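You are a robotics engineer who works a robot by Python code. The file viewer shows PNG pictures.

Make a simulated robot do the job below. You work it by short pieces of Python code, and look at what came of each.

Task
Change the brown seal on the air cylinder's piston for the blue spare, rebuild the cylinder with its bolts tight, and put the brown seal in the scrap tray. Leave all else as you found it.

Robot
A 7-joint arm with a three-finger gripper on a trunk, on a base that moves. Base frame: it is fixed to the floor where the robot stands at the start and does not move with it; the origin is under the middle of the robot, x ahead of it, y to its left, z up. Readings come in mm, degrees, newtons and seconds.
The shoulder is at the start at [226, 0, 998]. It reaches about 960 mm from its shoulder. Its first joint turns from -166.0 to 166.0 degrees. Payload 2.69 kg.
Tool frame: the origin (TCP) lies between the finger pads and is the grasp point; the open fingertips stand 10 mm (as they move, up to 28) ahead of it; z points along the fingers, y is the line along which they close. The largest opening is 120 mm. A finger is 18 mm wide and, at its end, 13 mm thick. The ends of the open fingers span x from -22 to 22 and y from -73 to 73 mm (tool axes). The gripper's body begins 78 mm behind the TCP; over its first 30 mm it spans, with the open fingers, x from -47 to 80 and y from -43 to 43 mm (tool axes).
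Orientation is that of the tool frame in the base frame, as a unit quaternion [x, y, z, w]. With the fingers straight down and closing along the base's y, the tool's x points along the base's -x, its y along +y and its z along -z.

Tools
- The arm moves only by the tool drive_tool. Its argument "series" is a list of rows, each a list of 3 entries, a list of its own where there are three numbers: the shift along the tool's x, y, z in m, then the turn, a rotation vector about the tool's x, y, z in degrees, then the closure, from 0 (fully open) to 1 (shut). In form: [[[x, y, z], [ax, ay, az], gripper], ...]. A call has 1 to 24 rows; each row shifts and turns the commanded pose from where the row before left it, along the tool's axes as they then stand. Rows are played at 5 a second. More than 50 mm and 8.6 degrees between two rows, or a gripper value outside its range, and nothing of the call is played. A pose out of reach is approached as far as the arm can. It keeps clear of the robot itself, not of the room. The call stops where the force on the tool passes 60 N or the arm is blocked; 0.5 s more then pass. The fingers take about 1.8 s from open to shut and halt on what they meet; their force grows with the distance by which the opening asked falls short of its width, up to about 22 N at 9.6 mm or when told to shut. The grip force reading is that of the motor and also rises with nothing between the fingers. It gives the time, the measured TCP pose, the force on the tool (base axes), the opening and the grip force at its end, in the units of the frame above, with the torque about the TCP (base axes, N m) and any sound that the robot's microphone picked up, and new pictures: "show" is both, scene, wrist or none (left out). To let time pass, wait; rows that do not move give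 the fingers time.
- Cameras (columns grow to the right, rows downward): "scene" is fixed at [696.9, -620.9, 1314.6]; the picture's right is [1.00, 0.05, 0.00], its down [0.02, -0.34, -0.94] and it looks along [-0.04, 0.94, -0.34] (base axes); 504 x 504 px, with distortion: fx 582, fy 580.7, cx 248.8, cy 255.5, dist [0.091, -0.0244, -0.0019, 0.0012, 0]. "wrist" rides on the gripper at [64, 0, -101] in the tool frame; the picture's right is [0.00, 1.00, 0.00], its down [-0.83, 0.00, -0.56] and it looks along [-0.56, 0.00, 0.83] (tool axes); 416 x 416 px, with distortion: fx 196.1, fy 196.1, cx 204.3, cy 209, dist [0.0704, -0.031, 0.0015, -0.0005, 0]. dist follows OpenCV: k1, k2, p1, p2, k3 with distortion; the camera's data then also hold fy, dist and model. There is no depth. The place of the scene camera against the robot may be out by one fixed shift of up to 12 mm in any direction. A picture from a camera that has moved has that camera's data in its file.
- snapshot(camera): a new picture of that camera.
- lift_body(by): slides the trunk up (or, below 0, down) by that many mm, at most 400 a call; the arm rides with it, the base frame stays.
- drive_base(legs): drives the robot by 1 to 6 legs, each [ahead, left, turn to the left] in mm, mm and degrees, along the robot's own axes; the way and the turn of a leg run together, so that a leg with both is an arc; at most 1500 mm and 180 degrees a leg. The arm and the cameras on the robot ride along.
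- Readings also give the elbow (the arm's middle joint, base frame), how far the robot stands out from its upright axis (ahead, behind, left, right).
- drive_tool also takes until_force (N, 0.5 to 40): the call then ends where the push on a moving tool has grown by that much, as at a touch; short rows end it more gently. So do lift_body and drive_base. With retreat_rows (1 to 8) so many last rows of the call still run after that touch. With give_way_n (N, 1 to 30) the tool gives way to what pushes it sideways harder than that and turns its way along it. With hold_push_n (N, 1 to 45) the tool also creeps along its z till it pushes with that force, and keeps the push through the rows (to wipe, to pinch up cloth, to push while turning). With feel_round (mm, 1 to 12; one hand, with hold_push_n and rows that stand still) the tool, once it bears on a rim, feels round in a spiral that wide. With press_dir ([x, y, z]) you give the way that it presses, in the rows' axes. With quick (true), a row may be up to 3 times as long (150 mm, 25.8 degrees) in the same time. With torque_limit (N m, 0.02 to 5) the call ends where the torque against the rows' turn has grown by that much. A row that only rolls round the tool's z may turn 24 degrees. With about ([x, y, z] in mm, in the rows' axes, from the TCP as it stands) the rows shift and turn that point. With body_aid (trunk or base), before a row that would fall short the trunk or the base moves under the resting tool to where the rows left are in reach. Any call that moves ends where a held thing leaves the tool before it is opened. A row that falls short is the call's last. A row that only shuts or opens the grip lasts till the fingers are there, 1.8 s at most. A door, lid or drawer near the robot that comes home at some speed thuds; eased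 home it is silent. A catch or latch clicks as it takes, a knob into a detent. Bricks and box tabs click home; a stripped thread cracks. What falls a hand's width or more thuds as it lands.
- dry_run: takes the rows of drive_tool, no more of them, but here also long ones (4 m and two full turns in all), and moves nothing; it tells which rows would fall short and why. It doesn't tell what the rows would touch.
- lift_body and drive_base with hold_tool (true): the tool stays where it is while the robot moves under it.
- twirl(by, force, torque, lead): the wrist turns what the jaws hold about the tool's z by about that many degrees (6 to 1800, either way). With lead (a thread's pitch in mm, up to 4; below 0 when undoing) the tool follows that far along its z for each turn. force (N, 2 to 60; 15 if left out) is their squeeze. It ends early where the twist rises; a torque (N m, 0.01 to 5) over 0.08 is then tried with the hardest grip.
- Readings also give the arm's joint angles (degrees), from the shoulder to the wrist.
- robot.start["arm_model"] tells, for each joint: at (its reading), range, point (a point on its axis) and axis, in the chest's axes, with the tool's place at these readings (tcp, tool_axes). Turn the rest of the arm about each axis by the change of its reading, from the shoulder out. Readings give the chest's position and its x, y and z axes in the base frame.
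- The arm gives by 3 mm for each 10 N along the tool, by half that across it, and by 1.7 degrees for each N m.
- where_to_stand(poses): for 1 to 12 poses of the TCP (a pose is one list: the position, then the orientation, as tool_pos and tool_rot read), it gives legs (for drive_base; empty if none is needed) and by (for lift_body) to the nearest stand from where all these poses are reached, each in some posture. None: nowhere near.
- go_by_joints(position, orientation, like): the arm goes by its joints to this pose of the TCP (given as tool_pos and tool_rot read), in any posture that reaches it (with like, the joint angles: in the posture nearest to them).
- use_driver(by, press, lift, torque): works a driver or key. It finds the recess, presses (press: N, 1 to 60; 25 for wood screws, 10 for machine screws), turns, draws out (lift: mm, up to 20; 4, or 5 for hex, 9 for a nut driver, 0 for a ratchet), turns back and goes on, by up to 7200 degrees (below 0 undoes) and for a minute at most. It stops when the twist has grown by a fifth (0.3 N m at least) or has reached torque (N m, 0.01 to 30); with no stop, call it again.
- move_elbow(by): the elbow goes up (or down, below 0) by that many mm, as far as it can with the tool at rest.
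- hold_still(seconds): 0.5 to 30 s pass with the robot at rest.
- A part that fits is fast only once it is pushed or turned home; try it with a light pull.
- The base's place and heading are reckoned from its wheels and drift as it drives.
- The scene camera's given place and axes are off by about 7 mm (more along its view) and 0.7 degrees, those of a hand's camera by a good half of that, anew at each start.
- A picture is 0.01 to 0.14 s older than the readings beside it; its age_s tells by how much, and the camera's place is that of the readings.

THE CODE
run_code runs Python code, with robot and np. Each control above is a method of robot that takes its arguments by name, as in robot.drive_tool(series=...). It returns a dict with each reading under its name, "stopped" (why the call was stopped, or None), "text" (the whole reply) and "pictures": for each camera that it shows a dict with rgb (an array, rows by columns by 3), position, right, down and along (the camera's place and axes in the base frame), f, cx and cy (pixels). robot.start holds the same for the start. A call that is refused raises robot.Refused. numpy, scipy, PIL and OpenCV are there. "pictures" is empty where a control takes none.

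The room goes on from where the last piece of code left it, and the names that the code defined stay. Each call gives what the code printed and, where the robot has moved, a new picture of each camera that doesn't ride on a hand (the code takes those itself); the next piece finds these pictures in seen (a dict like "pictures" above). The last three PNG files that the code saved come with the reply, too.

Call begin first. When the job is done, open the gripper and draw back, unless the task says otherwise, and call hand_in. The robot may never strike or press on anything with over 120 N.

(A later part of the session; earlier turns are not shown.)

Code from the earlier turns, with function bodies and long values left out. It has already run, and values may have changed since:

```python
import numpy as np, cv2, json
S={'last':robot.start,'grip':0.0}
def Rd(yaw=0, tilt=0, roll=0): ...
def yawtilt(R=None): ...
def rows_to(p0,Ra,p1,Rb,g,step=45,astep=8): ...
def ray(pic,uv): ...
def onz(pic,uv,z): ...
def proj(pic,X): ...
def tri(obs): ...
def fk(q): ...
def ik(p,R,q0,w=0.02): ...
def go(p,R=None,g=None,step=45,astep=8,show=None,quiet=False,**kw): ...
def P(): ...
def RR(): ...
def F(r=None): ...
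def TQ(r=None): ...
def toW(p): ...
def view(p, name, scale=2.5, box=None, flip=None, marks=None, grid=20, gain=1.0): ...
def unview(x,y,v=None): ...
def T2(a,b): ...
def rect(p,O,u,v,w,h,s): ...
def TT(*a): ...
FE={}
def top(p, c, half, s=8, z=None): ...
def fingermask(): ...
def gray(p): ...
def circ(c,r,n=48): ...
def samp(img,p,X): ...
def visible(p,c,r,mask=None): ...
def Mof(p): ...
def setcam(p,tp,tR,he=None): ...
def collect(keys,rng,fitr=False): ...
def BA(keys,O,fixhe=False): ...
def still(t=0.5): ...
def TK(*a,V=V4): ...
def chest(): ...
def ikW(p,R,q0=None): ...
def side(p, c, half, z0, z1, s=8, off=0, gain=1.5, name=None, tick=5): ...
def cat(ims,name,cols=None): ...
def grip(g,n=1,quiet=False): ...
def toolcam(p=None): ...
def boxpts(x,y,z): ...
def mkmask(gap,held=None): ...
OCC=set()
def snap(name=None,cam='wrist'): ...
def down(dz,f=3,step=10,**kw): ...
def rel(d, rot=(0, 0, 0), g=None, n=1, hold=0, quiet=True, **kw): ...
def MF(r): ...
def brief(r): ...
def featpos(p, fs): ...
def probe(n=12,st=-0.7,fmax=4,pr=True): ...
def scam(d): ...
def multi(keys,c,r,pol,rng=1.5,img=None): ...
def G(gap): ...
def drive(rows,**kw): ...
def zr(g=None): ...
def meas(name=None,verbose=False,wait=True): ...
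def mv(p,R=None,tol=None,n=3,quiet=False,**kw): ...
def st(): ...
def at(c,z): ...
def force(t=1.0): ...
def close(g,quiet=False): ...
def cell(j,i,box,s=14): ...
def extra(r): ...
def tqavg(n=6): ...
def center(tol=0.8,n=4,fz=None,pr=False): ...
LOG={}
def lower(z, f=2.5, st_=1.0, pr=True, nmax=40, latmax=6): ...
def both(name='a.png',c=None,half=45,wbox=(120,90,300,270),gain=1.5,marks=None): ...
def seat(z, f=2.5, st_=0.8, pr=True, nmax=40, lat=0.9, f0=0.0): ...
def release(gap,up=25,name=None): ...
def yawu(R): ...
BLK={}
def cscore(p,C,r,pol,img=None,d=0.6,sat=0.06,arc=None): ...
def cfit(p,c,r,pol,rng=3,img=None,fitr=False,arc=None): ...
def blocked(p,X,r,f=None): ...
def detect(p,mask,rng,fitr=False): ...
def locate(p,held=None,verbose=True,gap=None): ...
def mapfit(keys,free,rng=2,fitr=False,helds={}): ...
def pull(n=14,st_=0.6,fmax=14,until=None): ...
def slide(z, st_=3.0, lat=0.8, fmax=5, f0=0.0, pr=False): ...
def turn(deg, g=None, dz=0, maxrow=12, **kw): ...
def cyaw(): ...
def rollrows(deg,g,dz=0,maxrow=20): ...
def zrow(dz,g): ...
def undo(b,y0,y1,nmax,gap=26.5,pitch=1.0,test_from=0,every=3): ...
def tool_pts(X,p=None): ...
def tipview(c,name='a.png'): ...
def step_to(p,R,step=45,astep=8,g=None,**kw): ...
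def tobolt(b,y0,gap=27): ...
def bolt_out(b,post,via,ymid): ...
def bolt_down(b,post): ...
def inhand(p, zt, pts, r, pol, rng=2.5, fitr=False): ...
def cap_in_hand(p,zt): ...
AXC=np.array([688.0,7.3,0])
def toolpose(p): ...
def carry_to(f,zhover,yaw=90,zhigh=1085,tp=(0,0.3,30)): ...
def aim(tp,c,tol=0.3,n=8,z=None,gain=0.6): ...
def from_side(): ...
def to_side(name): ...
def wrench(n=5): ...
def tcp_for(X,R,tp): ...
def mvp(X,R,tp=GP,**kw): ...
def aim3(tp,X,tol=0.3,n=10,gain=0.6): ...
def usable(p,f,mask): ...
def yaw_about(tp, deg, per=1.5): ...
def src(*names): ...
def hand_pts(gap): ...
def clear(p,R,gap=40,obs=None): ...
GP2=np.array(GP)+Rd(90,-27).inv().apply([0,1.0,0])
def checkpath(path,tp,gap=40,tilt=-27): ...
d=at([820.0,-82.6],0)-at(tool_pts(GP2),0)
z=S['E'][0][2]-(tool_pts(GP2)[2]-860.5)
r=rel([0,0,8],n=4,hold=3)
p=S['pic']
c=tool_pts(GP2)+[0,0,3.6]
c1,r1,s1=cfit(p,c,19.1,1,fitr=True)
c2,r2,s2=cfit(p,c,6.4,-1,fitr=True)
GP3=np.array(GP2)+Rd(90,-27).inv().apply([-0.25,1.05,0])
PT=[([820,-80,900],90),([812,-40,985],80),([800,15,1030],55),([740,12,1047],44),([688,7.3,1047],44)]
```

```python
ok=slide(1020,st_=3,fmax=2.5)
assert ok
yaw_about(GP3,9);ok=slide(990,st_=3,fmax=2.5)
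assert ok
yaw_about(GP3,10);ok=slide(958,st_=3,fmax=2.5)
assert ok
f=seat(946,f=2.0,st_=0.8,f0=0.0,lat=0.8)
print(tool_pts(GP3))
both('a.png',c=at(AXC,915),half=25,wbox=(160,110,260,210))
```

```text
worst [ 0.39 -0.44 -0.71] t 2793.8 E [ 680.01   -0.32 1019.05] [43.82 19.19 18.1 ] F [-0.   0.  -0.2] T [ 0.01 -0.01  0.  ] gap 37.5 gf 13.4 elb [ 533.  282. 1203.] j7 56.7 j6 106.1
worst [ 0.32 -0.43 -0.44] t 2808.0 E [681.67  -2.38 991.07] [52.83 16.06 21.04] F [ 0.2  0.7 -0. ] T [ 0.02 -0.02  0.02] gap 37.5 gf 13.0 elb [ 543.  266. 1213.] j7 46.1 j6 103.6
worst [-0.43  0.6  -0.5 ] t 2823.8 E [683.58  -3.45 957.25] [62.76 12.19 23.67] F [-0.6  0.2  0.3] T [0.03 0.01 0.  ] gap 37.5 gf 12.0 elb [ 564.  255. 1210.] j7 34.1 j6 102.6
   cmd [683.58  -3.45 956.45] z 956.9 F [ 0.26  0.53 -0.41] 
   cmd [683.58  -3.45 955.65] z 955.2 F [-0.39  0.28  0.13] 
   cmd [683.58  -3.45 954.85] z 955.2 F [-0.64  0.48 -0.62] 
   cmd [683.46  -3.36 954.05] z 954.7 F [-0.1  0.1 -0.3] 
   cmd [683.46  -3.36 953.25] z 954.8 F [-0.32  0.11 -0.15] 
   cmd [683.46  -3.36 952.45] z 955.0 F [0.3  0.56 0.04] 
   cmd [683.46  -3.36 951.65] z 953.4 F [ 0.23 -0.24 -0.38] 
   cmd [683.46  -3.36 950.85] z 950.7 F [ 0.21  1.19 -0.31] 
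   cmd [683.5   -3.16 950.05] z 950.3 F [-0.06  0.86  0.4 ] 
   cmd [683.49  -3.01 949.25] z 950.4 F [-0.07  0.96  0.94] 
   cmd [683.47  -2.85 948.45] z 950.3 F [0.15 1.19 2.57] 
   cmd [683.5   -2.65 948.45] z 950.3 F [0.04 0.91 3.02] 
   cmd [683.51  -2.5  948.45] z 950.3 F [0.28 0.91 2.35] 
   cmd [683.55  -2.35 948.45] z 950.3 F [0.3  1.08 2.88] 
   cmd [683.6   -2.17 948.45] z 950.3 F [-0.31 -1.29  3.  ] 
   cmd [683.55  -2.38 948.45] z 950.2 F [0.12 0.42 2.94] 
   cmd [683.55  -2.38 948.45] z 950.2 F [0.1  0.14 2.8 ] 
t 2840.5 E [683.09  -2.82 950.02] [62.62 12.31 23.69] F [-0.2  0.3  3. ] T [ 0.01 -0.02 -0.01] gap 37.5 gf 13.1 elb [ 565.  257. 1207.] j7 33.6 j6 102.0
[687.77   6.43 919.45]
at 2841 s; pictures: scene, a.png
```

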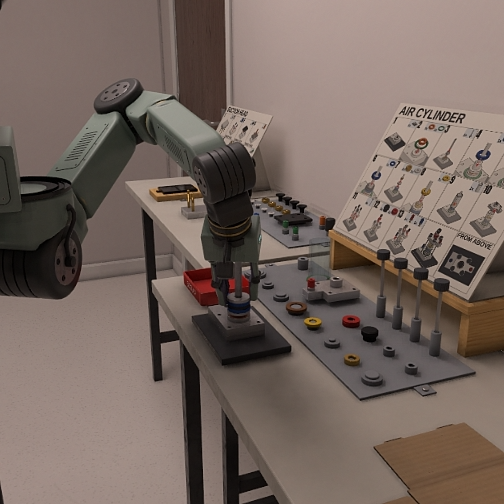

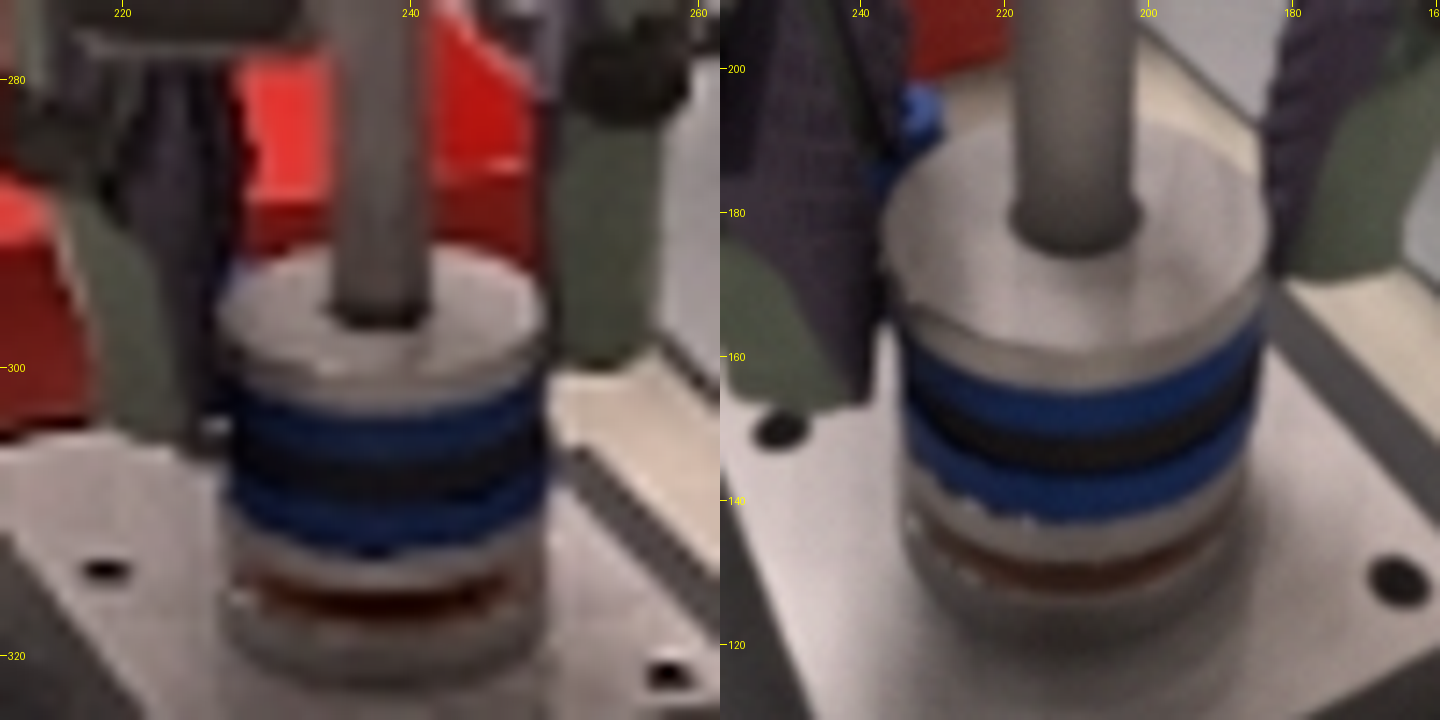

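```python
print(release(48,10,'plate')[0])
d=np.array([np.cos(np.radians(63)),np.sin(np.radians(63)),0])
mv(S['E'][0]-d*45+[0,0,3],step=8,until_force=3,quiet=True)
BLK['stack']=(at(AXC,0),19.5,882,923)
for X,y in [([668,-70,935],64),([720,-100,935],75),([790,-135,925],90)]: mvp(np.array(X,float),Rd(y,-27),tp=GP2,step=14,astep=4,quiet=True)
mv(at(FE['G'],935),Rd(90),g=G(32),step=14,astep=5,tol=0.6,quiet=True)
mv(at(FE['G'],905),Rd(90),step=8,tol=0.5,quiet=True);meas(verbose=True)
p=S['pic'];cG=at(FE['G'],860.5)
print(LOG.keys(),{k:(np.round(v,2) if isinstance(v,np.ndarray) else '') for k,v in LOG['nut'].items()} if 'nut' in LOG else '')
c1,r1,s1=cfit(p,cG,11.5,1,fitr=True);c2,r2,s2=cfit(p,cG,6.3,-1,fitr=True);print(c1,r1,s1,c2,r2,s2)
both('a.png',c=at(FE['G'],865),half=25,wbox=(170,130,250,210),marks=[circ(cG,11.5),circ(cG,6.3,20)])
```

```text
[683.16  -2.78 950.12]
loc [ 820.71 -142.92  904.42] [90.37  0.24 -0.06] corr [ 0.22  0.64 -0.27] [('F', 0.39), ('H', 0.66), ('N', 0.44), ('O', 0.42)]
dict_keys(['knob', 'collar', 'bNL', 'bFL', 'bNR', 'bFR', 'cap', 'tube', 'yel', 'nut', 'plate', 'blueH', 'blue']) {'pick': array([687.53,   6.94, 959.45]), 'put': array([ 821.55, -143.48,  886.66]), 'putR': ''}
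[ 821.45 -144.37  860.5 ] 11.9 0.5896098582449326 [ 821.45 -144.42  860.5 ] 6.3 0.8143483002913144
at 2864 s; pictures: scene, a.png
```

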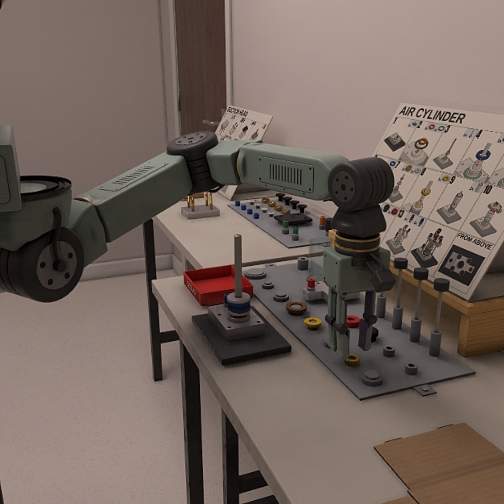

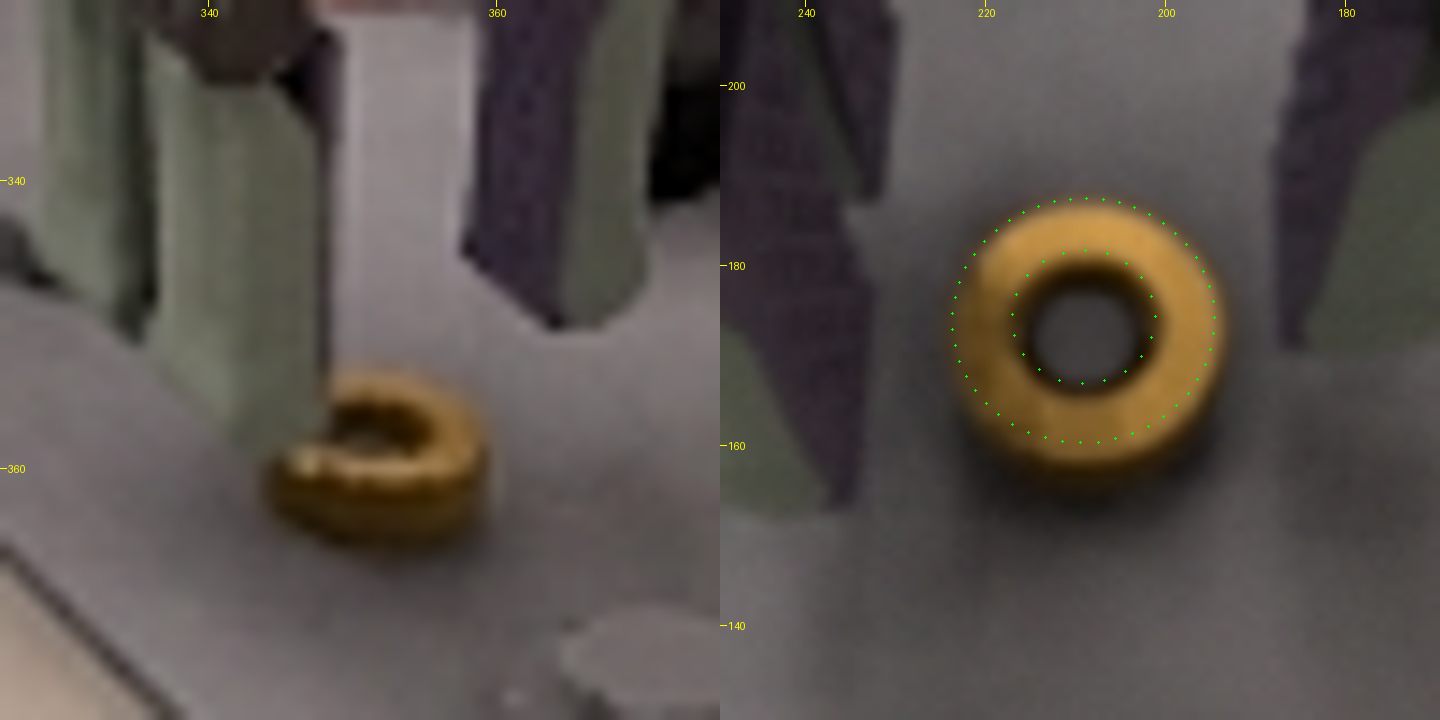

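```python
tg=np.array([821.45+0.3,-143.8,0])
mv(at(tg,893),Rd(90),step=4,until_force=2,tol=0.4,quiet=True)
lower(886.9,f=0.9,st_=1.5,pr=False,latmax=1.5)
r=close(G(20));r=close(1.0);print(MF(r))
S['held']=(13,22,38);meas()
print(center(tol=0.6,n=3))
r=rel([0,0,2],hold=3);print(MF(r),r['finger_gap'])
r=rel([0,0,10],n=4,hold=3);print(MF(r),r['finger_gap'],extra(r))
meas();st();p=S['pic']
o,q=inhand(p,27,[(0,0.4)],11.7,1,fitr=True);print(o)
o2,q=inhand(p,27,[(0,0.4)],6.3,-1,fitr=True);print(o2)
both('a.png',c=at(FE['G'],868),half=25,wbox=(170,140,250,220),marks=[circ(tool_pts([*o2[0,:2],27]),11.5),circ(tool_pts([*o2[0,:2],27]),6.3,20)])
```

```text
t 2872.0 E [ 821.62 -144.25  887.22] [90.41 -0.2   0.12] F [-0.  -0.2  0. ] T [0.02 0.   0.01] gap 32.2 gf 0.1 elb [ 676.  185. 1118.] j7 17.9 j6 90.0
t 2873.7 P [ 821.2 -144.2  886. ] ypr [90.4 -0.3 -0.2] F [ 0.3  0.3 -0.1] T [0.02 0.02 0.  ] gap 22.7 gf 5.3 elb [ 676.  187. 1118.] j [-37, 102, 86, 108, 77, 90, 18]  
t 2875.2 P [ 821.2 -144.2  886. ] ypr [90.4 -0.3 -0.2] F [ 0.1  0.2 -0.2] T [0.   0.01 0.01] gap 22.7 gf 20.5 elb [ 676.  187. 1118.] j [-37, 102, 86, 108, 77, 90, 18]  
[ 0.07  0.18 -0.23]
[-0.09 -0.22  0.03]
[-0.66 -0.15 -0.02] 22.7
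[-0.08 -0.24  0.18] 22.7 []
t 2879.5 E [ 822.81 -144.25  898.88] [90.33 -0.34 -0.11] F [ 0.2 -0.  -0.2] T [0.02 0.01 0.01] gap 22.7 gf 20.5 elb [ 675.  185. 1120.] j7 18.5 j6 90.8
[[-0.4   0.35 11.85  0.52]]
[[-0.6   0.35  6.5   0.78]]
at 2880 s; pictures: scene, a.png
```

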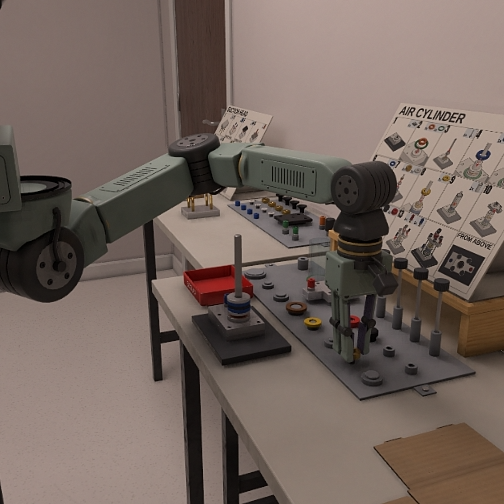

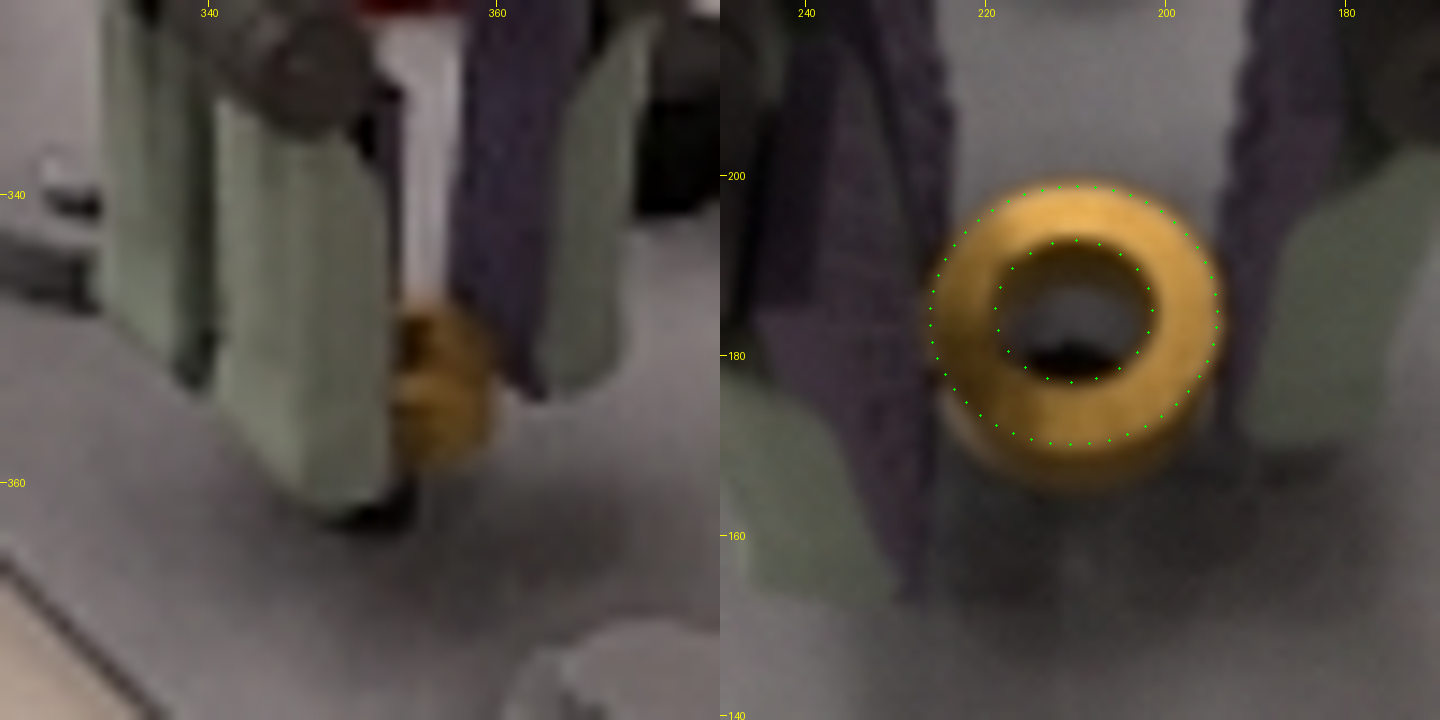

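```python
TPn=[-0.5,0.35,35]
OCC.discard('G');BLK.pop('nut',None)
mv([815,-130,960],Rd(90),step=20,quiet=True)
mv([780,-50,1082],Rd(90),step=25,quiet=True)
mv(at(AXC,1082),Rd(90),step=15,tol=0.5,quiet=True)
aim(TPn,[688.0,7.1],z=1072,n=6);meas(verbose=True)
both('b.png',c=at(AXC,1035),half=25,wbox=(170,120,250,200),marks=[circ(at(AXC,1020),6,24),circ(at(AXC,1000),6,24)])
f=seat(1056,f=1.5,st_=1.0,f0=-0.1,lat=0.7)
both('a.png',c=at(AXC,1025),half=25,wbox=(170,140,250,220))
```

```text
aim err [-0.14 -0.2 ] z 1037.3 it 2 nf 4 [90.04 -0.15  0.2 ]
loc [ 688.3     6.28 1072.31] [90.04 -0.15  0.2 ] corr [ 0.02  0.67 -0.17] [('F', 0.1), ('hbNR', 0.09), ('hbFR', 0.1), ('hbFL', 0.11)]
   cmd [ 688.3     6.28 1071.31] z 1071.7 F [-0.03  0.04 -0.19] 
   cmd [ 688.3     6.28 1070.31] z 1071.8 F [-0.13  0.07 -0.14] 
   cmd [ 688.3     6.28 1069.31] z 1070.1 F [-0.12 -0.09 -0.39] 
   cmd [ 688.3     6.28 1068.31] z 1068.7 F [-0.06 -0.07  0.13] 
   cmd [ 688.3     6.28 1067.31] z 1068.0 F [-0.26 -0.08 -0.17] 
   cmd [ 688.3     6.28 1066.31] z 1066.0 F [-0.11  0.43 -0.22] 
   cmd [ 688.3     6.28 1065.31] z 1065.1 F [ 0.02 -0.05 -0.04] 
   cmd [ 688.3     6.28 1064.31] z 1064.7 F [ 0.08 -0.22 -0.03] 
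   cmd [ 688.3     6.28 1063.31] z 1064.2 F [-0.18 -0.24 -0.14] 
   cmd [ 688.3     6.28 1062.31] z 1064.2 F [-0.14  0.01 -0.48] 
   cmd [ 688.3     6.28 1061.31] z 1062.3 F [-0.33 -0.46 -0.36] 
   cmd [ 688.3     6.28 1060.31] z 1061.2 F [ 0.1  -0.12 -0.34] 
   cmd [ 688.3     6.28 1059.31] z 1060.3 F [-0.11 -0.08 -0.38] 
   cmd [ 688.3     6.28 1058.31] z 1059.2 F [-0.47  0.   -0.36] 
   cmd [ 688.3     6.28 1057.31] z 1057.8 F [ 0.53 -0.37 -0.21] 
   cmd [ 688.3     6.28 1056.31] z 1056.0 F [-0.37  0.33 -0.26] 
   cmd [ 688.3     6.28 1056.  ] z 1056.0 F [ 0.02 -0.14 -0.37] 
t 2906.2 E [ 688.5     8.16 1057.  ] [90.01 -0.12  0.18] F [ 0.2 -0.3 -0.4] T [ 0.01 -0.01  0.01] gap 22.7 gf 20.1 elb [ 525.  305. 1169.] j7 24.4 j6 107.1
at 2906 s; pictures: scene, b.png, a.png
```

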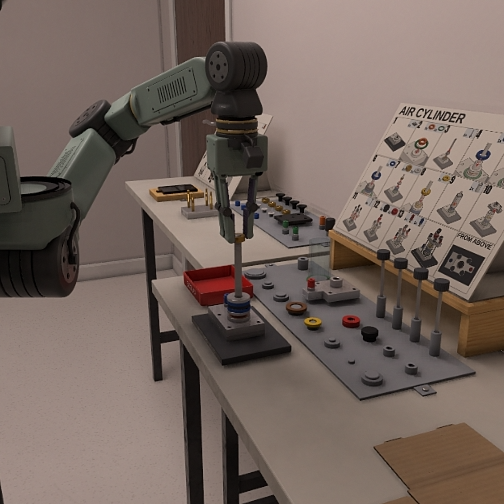

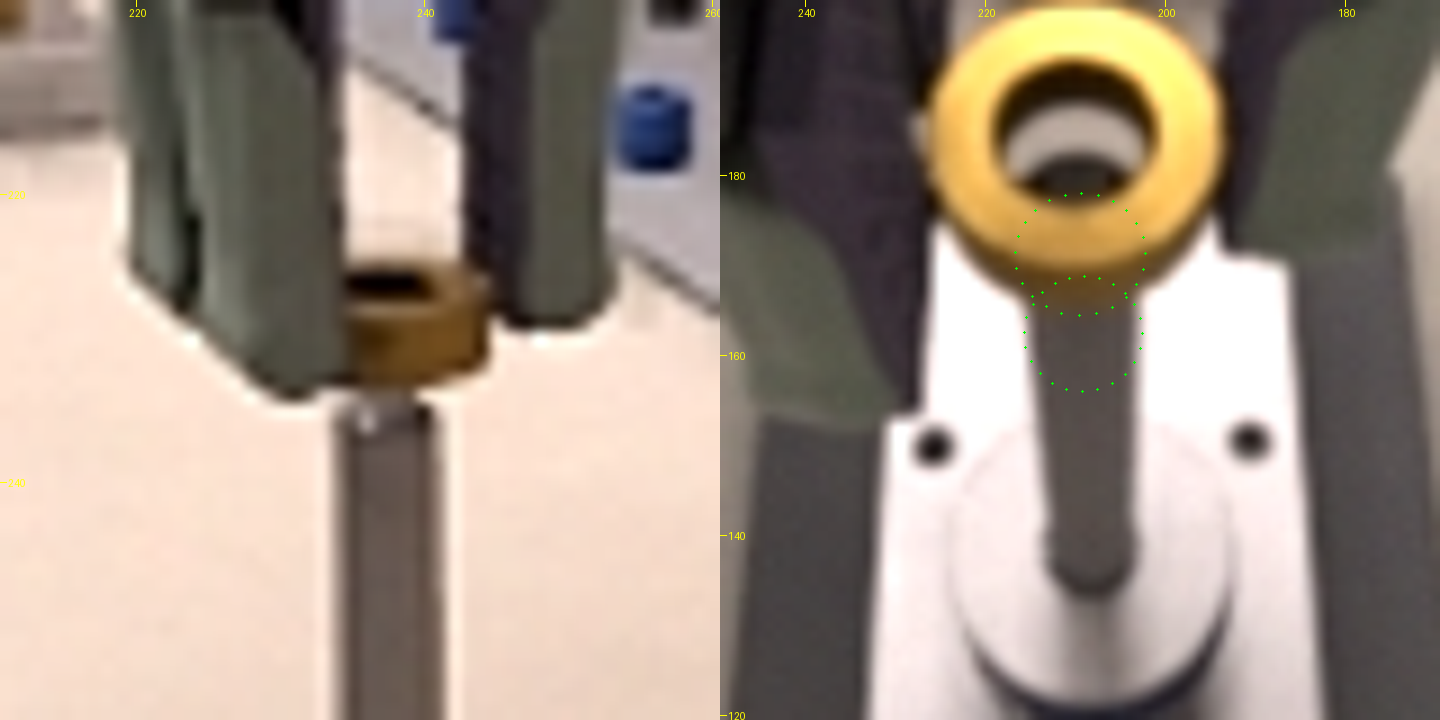

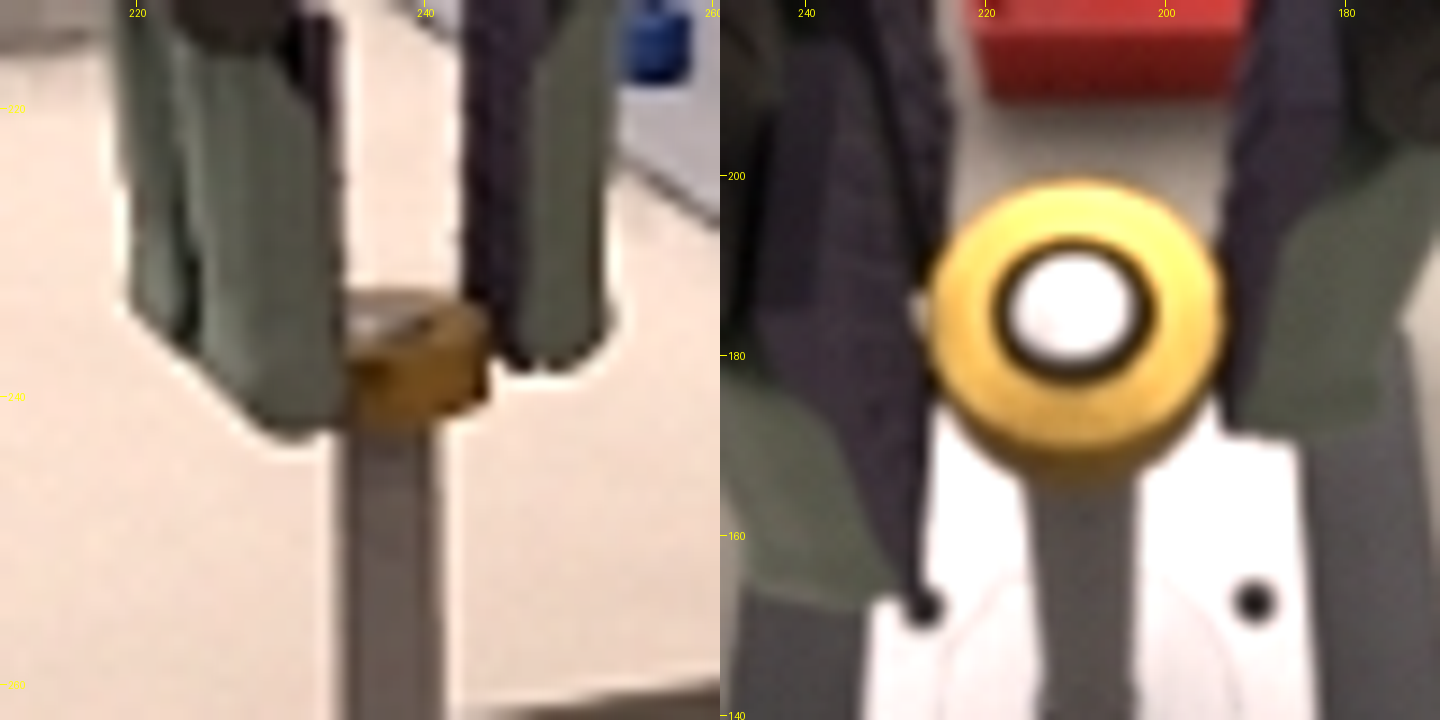

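```python
ok=slide(970,st_=3.5,fmax=2.5,f0=-0.1)
assert ok
f=seat(958,f=2.0,st_=0.6,f0=-0.1,lat=0.8)
both('a.png',c=at(AXC,925),half=25,wbox=(170,140,250,220))
```

```text
worst [ 0.45 -0.52 -0.75] t 2929.2 E [688.2    7.24 969.67] [90.03 -0.09  0.18] F [-0.   0.3 -0.4] T [ 0.03 -0.01 -0.01] gap 22.7 gf 20.9 elb [ 516.  318. 1136.] j7 23.7 j6 98.5
   cmd [688.2    7.24 969.07] z 968.4 F [ 0.2   0.29 -0.4 ] 
   cmd [688.2    7.24 968.47] z 968.5 F [-0.09  0.18 -0.33] 
   cmd [688.2    7.24 967.87] z 968.4 F [ 0.17 -0.24 -0.05] 
   cmd [688.2    7.24 967.27] z 967.6 F [-0.32  0.2  -0.15] 
   cmd [688.2    7.24 966.67] z 965.9 F [-0.15 -0.14  0.26] 
   cmd [688.2    7.24 966.07] z 965.9 F [-0.1   0.27 -0.72] 
   cmd [688.2    7.24 965.47] z 965.0 F [ 0.25  0.03 -0.6 ] 
   cmd [688.2    7.24 964.87] z 965.0 F [ 0.14 -0.06 -0.18] 
   cmd [688.2    7.24 964.27] z 964.8 F [ 0.22 -0.42 -0.35] 
   cmd [688.2    7.24 963.67] z 963.7 F [-0.09  0.03 -0.4 ] 
   cmd [688.2    7.24 963.07] z 963.7 F [-0.06 -0.32 -0.29] 
   cmd [688.2    7.24 962.47] z 962.3 F [ 0.39 -0.09 -0.07] 
   cmd [688.2    7.24 961.87] z 962.4 F [ 0.14  0.22 -0.23] 
   cmd [688.2    7.24 961.27] z 961.0 F [-0.26  0.35 -0.25] 
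   cmd [688.2    7.24 960.67] z 961.1 F [ 0.16 -0.31  0.09] 
   cmd [688.2    7.24 960.07] z 960.2 F [-0.34 -0.08 -0.22] 
   cmd [688.2    7.24 959.47] z 960.2 F [ 0.31  0.1  -0.24] 
   cmd [688.2    7.24 958.87] z 958.7 F [-0.28  0.01 -0.19] 
   cmd [688.2    7.24 958.27] z 958.7 F [ 0.11  0.38 -0.15] 
   cmd [688.2    7.24 958.  ] z 959.7 F [-0.16 -0.33  3.63] ['heard: snap']
   cmd [688.2    7.24 958.  ] z 959.7 F [-0.1  -0.11  3.96] 
t 2949.5 E [688.3    7.18 959.77] [90.07 -0.15  0.05] F [ 0.2 -0.   4.1] T [-0.02  0.01  0.  ] gap 22.7 gf 20.2 elb [ 518.  319. 1132.] j7 23.5 j6 97.7
at 2950 s; pictures: scene, a.png
```

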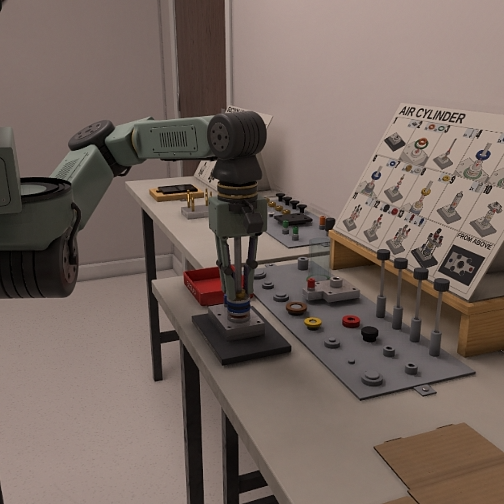

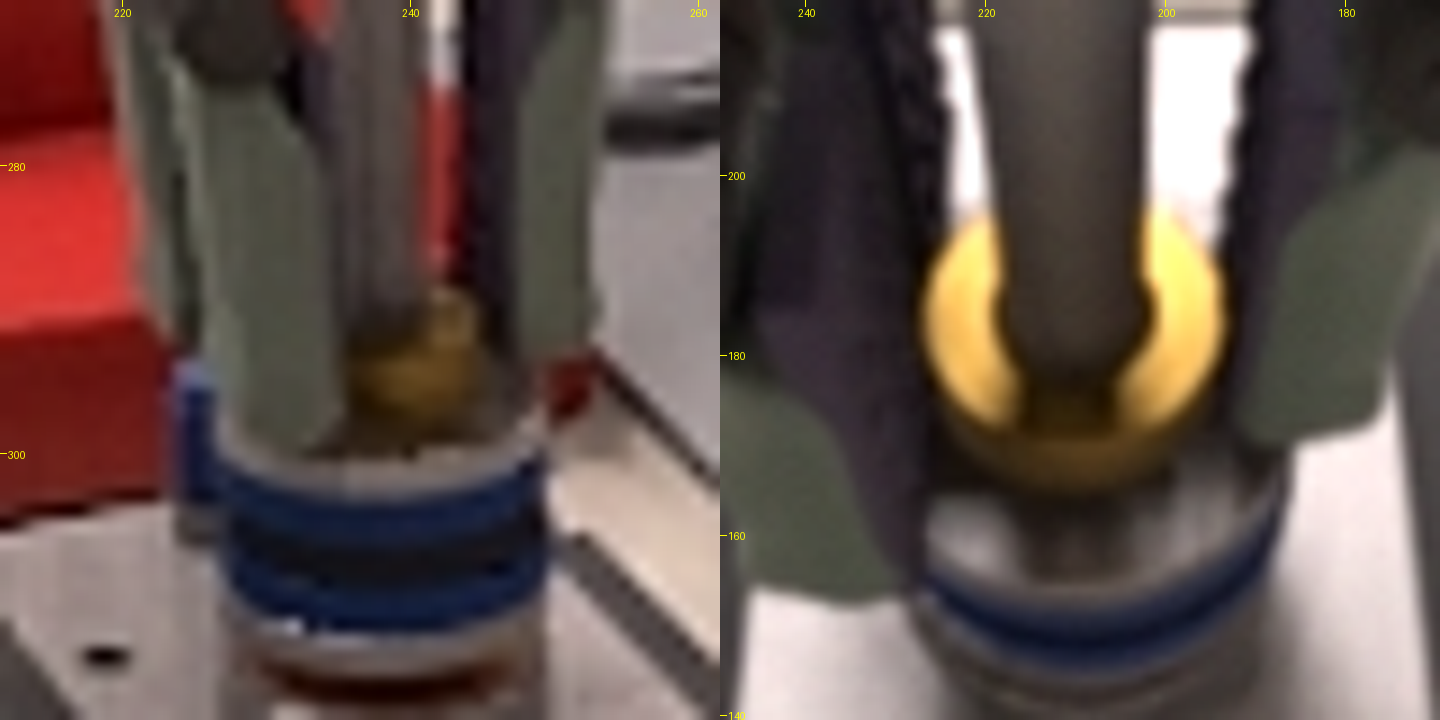

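```python
for i in range(6):
    r=rel([0,0,0.7],hold=4);print(P()[2],MF(r),extra(r))
print(tqavg(8))
meas()
f=seat(957.5,f=1.5,st_=0.6,f0=-0.1,lat=0.8)
```

```text
959.7 [ 0.05 -0.04  2.54] []
959.7 [0.35 0.29 0.36] []
959.7 [0.09 0.13 0.22] []
960.1 [ 0.14 -0.06 -2.04] []
961.4 [ 0.06 -0.23 -1.84] []
961.8 [-0.06 -0.07 -1.98] []
(array([ 0.01, -0.13, -1.88]), array([-0.02,  0.01,  0.01]))
   cmd [688.3    6.98 961.26] z 961.1 F [-0.03 -0.05 -1.88] 
   cmd [688.3    6.98 960.66] z 960.5 F [ 0.03 -0.18 -1.78] 
   cmd [688.3    6.98 960.06] z 960.5 F [-0.01  0.2  -1.98] 
   cmd [688.3    6.98 959.46] z 960.7 F [ 0.49 -0.65 -1.52] 
   cmd [688.39   6.86 958.86] z 960.3 F [ 0.61 -0.38 -0.15] 
   cmd [688.39   6.86 958.26] z 960.3 F [ 0.31 -0.29  2.85] 
   cmd [688.39   6.86 958.26] z 960.3 F [0.31 0.05 2.9 ] 
t 2966.9 E [688.     7.06 959.7 ] [90.08 -0.13  0.1 ] F [0.5 0.  3.2] T [-0.01 -0.02 -0.02] gap 22.4 gf 20.8 elb [ 519.  320. 1133.] j7 23.4 j6 97.8
at 2967 s; pictures: scene
```

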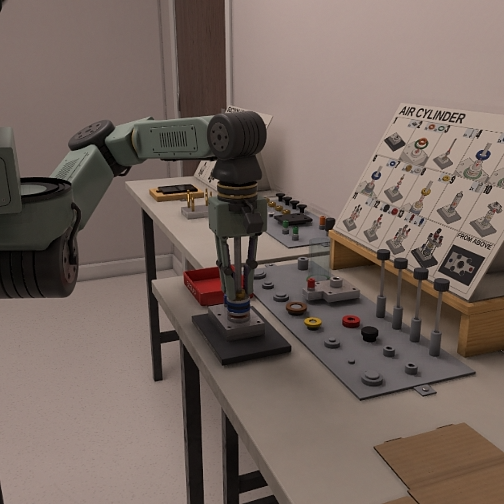

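```python
print(release(38,20,'nut')[0])
BLK['stack']=(at(AXC,0),19.5,882,925);BLK['brass']=(at(AXC,0),12,920,933)
mv(at(AXC,1080),Rd(90),step=15,until_force=3,quiet=True)
mv([790,-14,1060],Rd(90),step=25,quiet=True)
mv(at(FE['E'],935),Rd(90),g=G(38),step=20,tol=0.6,quiet=True)
mv(at(FE['E'],905),Rd(90),step=8,tol=0.5,quiet=True);meas(verbose=True)
p=S['pic'];cY=at(FE['E'],863.7)
print({k:(np.round(v,2) if isinstance(v,np.ndarray) else '') for k,v in LOG['yel'].items()})
c1,r1,s1=cfit(p,cY,14.7,1,fitr=True);c2,r2,s2=cfit(p,cY,6.5,-1,fitr=True);print(c1,r1,s1,c2,r2,s2)
both('a.png',c=at(FE['E'],865),half=25,wbox=(170,135,250,215),marks=[circ(cY,14.7),circ(cY,6.5,20)])
```

```text
[688.01   7.05 959.66]
loc [818.41 -14.98 904.91] [89.99  0.3   0.03] corr [ 0.06 -0.43  0.  ] [('C', 0.08), ('F', 0.05)]
{'pick': array([688.69,   7.68, 964.39]), 'put': array([818.64, -13.5 , 890.65]), 'putR': ''}
[818.34 -13.76 863.7 ] 14.85 0.40689791491196775 [818.24 -13.76 863.7 ] 6.5 0.7217893705656184
at 2990 s; pictures: scene, a.png
```

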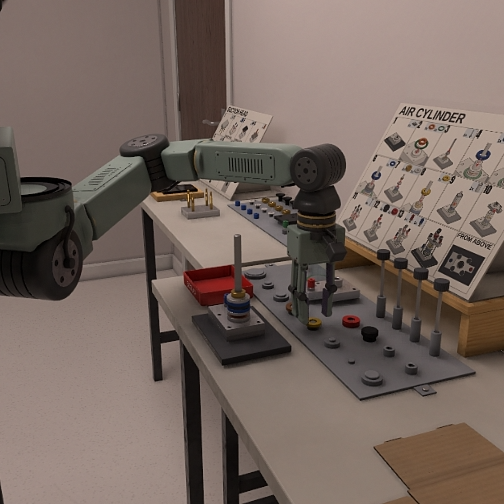

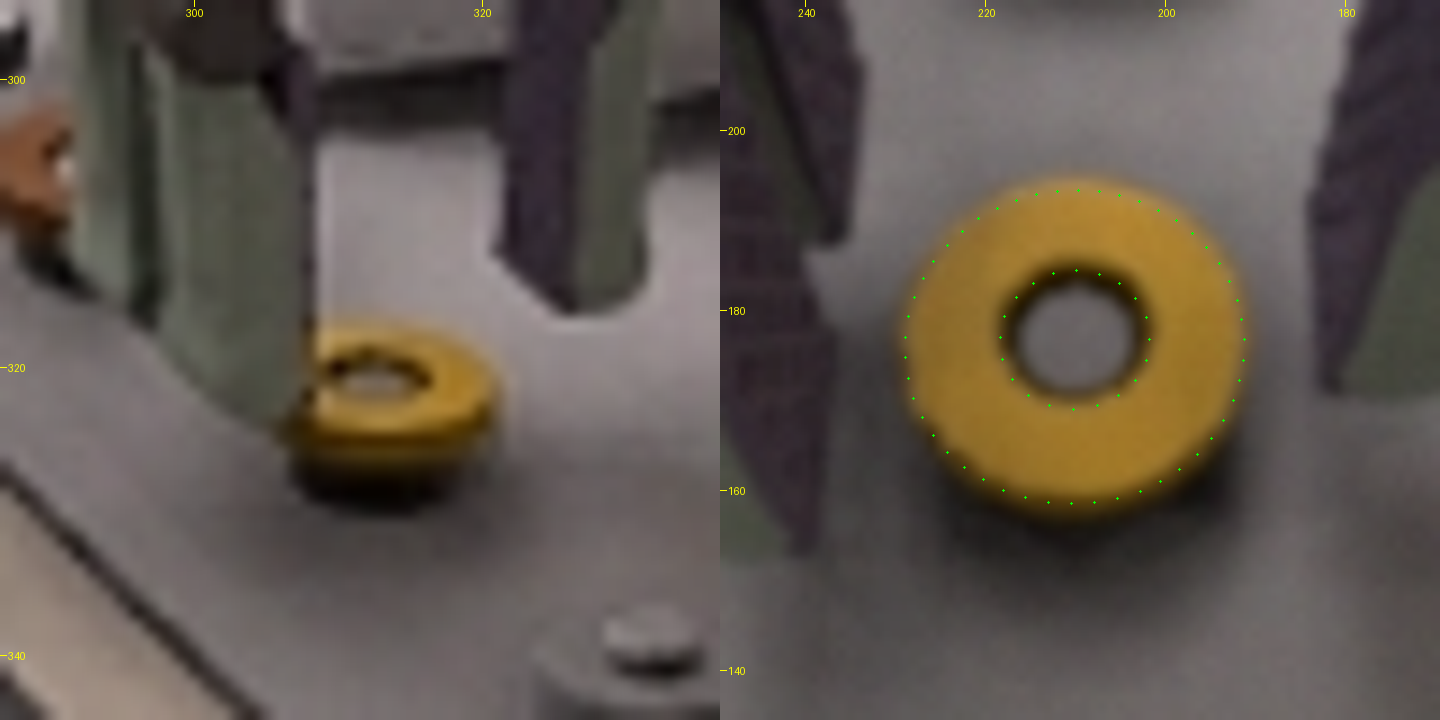

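```python
tg=np.array([818.3+0.3,-13.8,0])
mv(at(tg,896),Rd(90),step=4,until_force=2,tol=0.4,quiet=True)
lower(890.5,f=0.9,st_=1.5,pr=False,latmax=1.5)
r=close(G(26.5));r=close(G(21));print(MF(r))
S['held']=(16,22,36);meas()
print(center(tol=0.6,n=3))
r=rel([0,0,2],hold=3);print(MF(r),r['finger_gap'])
r=rel([0,0,10],n=4,hold=3);print(MF(r),r['finger_gap'],extra(r))
meas();st();p=S['pic']
o,q=inhand(p,26.8,[(0,0.4)],14.8,1,fitr=True);print(o)
o2,q=inhand(p,26.8,[(0,0.4)],6.5,-1,fitr=True);print(o2)
assert abs(o2[0,0])<1.5 and abs(o2[0,1]-0.4)<1 and o2[0,3]>0.4 and 28<S['last']['finger_gap']<30.5
TPy=[o2[0,0],o2[0,1],30]
OCC.discard('E');BLK.pop('yel',None)
mv([810,-14,960],Rd(90),step=20,quiet=True)
mv([770,0,1078],Rd(90),step=25,quiet=True)
mv(at(AXC,1078),Rd(90),step=15,tol=0.5,quiet=True)
aim(TPy,[688.0,7.2],z=1068,n=6);meas(verbose=True)
both('b.png',c=at(AXC,1035),half=25,wbox=(170,130,250,210),marks=[circ(at(AXC,1020),6,24),circ(at(AXC,1000),6,24)])
f=seat(1052,f=1.5,st_=1.0,f0=-0.1,lat=0.7)
both('a.png',c=at(AXC,1025),half=25,wbox=(170,140,250,220))
```

```text
t 2998.1 E [818.95 -13.73 889.94] [90.01  0.33  0.04] F [ 0.1 -0.4 -0. ] T [-0.03  0.03 -0.01] gap 38.0 gf 0.1 elb [ 601.  275. 1107.] j7 31.4 j6 92.0
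t 2999.6 P [816.7 -13.7 889.9] ypr [90.  -0.1  0.2] F [-0.1  0.2  0.2] T [ 0.    0.   -0.02] gap 29.4 gf 4.2 elb [ 603.  274. 1105.] j [-55, 101, 83, 113, 77, 92, 32]  
t 3001.1 P [816.7 -13.7 889.9] ypr [90.  -0.1  0.2] F [-0.1  0.2 -0.2] T [ 0.04 -0.01  0.01] gap 29.4 gf 16.2 elb [ 603.  274. 1105.] j [-55, 101, 83, 113, 77, 92, 32]  
[-0.11  0.19 -0.22]
[ 0.03  0.04 -0.02]
[-0.43 -1.83 -0.89] 29.4
[-0.33 -0.    0.19] 29.4 []
t 3005.4 E [819.57 -13.38 902.39] [90.04 -0.14  0.16] F [-0.   0.4 -0. ] T [ 0.02 -0.01  0.04] gap 29.4 gf 15.8 elb [ 604.  271. 1111.] j7 31.8 j6 93.2
[[-0.7   0.75 15.2   0.33]]
[[-0.1   0.35  6.55  0.73]]
aim err [ 0.76 -0.14] z 1038.5 it 5 nf 5 [90.42 -0.11  0.11]
loc [ 689.16    6.89 1068.57] [90.41 -0.11  0.11] corr [ 0.45 -0.1  -0.13] [('E', 0.18), ('F', 0.17), ('hbNR', 0.06), ('hbFR', 0.07), ('hbFL', 0.09)]
   cmd [ 689.16    6.89 1067.57] z 1068.0 F [-0.08  0.34  0.  ] 
   cmd [ 689.16    6.89 1066.57] z 1064.9 F [ 0.06  0.07 -0.11] 
   cmd [ 689.16    6.89 1065.57] z 1064.9 F [ 0.16 -0.04 -0.44] 
   cmd [ 689.16    6.89 1064.57] z 1064.0 F [-0.12 -0.11 -0.1 ] 
   cmd [ 689.16    6.89 1063.57] z 1062.6 F [ 0.08 -0.11  0.05] 
   cmd [ 689.16    6.89 1062.57] z 1062.5 F [ 0.01 -0.29  0.48] 
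   cmd [ 689.16    6.89 1061.57] z 1060.6 F [ 0.21 -0.27  0.25] 
   cmd [ 689.16    6.89 1060.57] z 1059.9 F [-0.78  0.54  1.09] 
   cmd [ 689.03    6.98 1059.57] z 1058.7 F [ 0.15 -0.44 -0.09] 
   cmd [ 689.03    6.98 1058.57] z 1056.9 F [-0.25 -0.09 -0.16] 
   cmd [ 689.03    6.98 1057.57] z 1056.2 F [-0.15 -0.11 -0.13] 
   cmd [ 689.03    6.98 1056.57] z 1055.9 F [-0.14  0.38  0.14] 
   cmd [ 689.03    6.98 1055.57] z 1053.6 F [ 0.02  0.02 -0.22] 
   cmd [ 689.03    6.98 1054.57] z 1053.2 F [-0.03  0.21 -0.46] 
   cmd [ 689.03    6.98 1053.57] z 1052.5 F [-0.2  -0.07  0.26] 
   cmd [ 689.03    6.98 1052.57] z 1052.8 F [ 0.27 -0.11  0.  ] 
   cmd [ 689.03    6.98 1052.  ] z 1051.0 F [-0.1   0.11 -0.21] 
t 3036.9 E [ 688.57    7.73 1051.79] [90.39 -0.07  0.1 ] F [-0.1  0.4  0.3] T [-0.02 -0.   -0.01] gap 29.4 gf 16.1 elb [ 512.  304. 1180.] j7 25.4 j6 104.4
at 3037 s; pictures: scene, b.png, a.png
```

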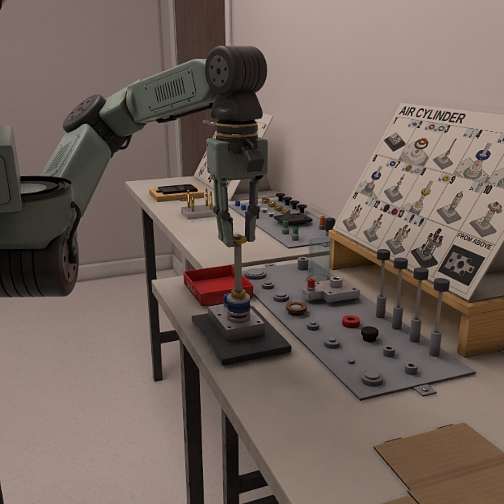

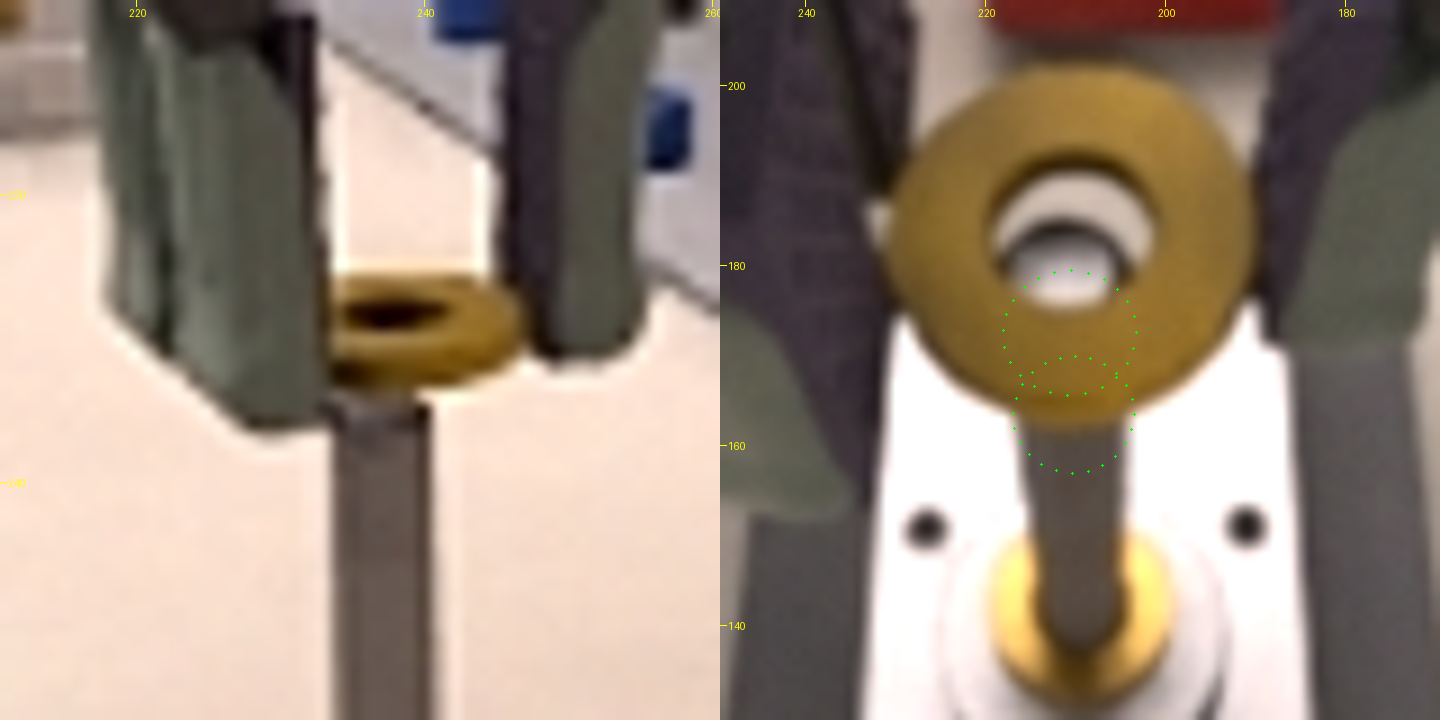

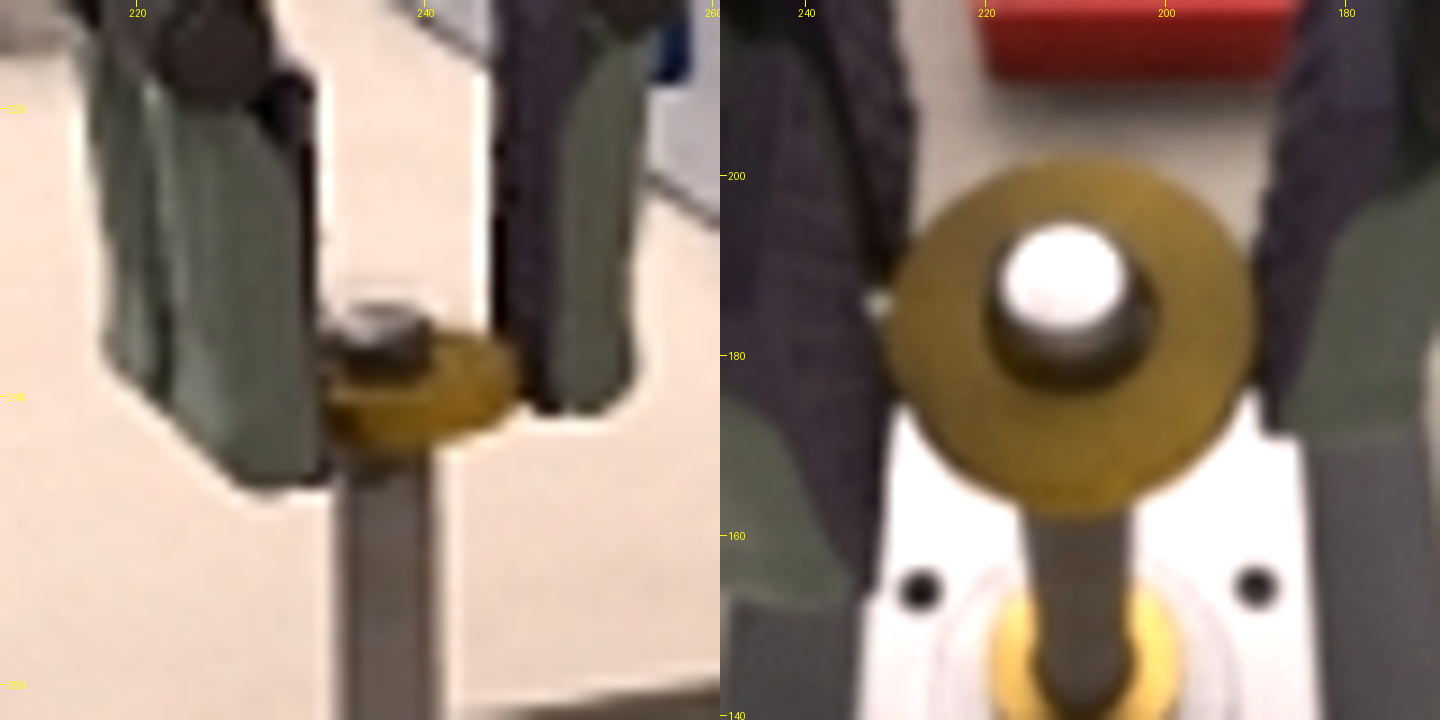

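```python
rel([-0.3,-0.2,0]);S['E']=(S['E'][0]+[-0.3,-0.2,0],S['E'][1])
ok=slide(970,st_=3.5,fmax=2.5,f0=-0.1)
assert ok
f=seat(960,f=2.0,st_=0.8,f0=-0.1,lat=0.8)
both('b.png',c=at(AXC,925),half=25,wbox=(170,140,250,220))
print(S['E'][0])
```

```text
worst [0.35 0.58 0.49] t 3059.3 E [688.69   6.79 970.46] [90.47 -0.08  0.1 ] F [ 0.2  0.2 -0.1] T [-0.    0.02  0.03] gap 29.4 gf 16.6 elb [ 519.  319. 1141.] j7 23.5 j6 97.9
   cmd [688.69   6.79 969.66] z 970.3 F [ 0.37 -0.29  0.55] 
   cmd [688.69   6.79 968.86] z 967.6 F [ 0.57 -0.11  0.05] 
   cmd [688.69   6.79 968.06] z 967.6 F [ 0.13 -0.    0.  ] 
   cmd [688.69   6.79 967.26] z 966.0 F [ 0.11 -0.15  0.08] 
   cmd [688.69   6.79 966.46] z 965.4 F [ 0.03 -0.08  0.  ] 
   cmd [688.69   6.79 965.66] z 963.9 F [-0.13  0.03  0.15] 
   cmd [688.69   6.79 964.86] z 963.1 F [-0.11 -0.02  0.49] 
   cmd [688.69   6.79 964.06] z 963.1 F [-0.61  0.05  2.13] 
   cmd [688.69   6.79 964.06] z 963.0 F [ 0.05 -0.23  2.74] 
t 3068.8 E [688.63   6.89 964.11] [90.43 -0.11  0.02] F [-0.3 -0.2  2.9] T [-0.02  0.01 -0.02] gap 29.4 gf 16.6 elb [ 517.  320. 1138.] j7 23.4 j6 97.4
[688.63   6.89 964.11]
at 3069 s; pictures: scene, b.png
```

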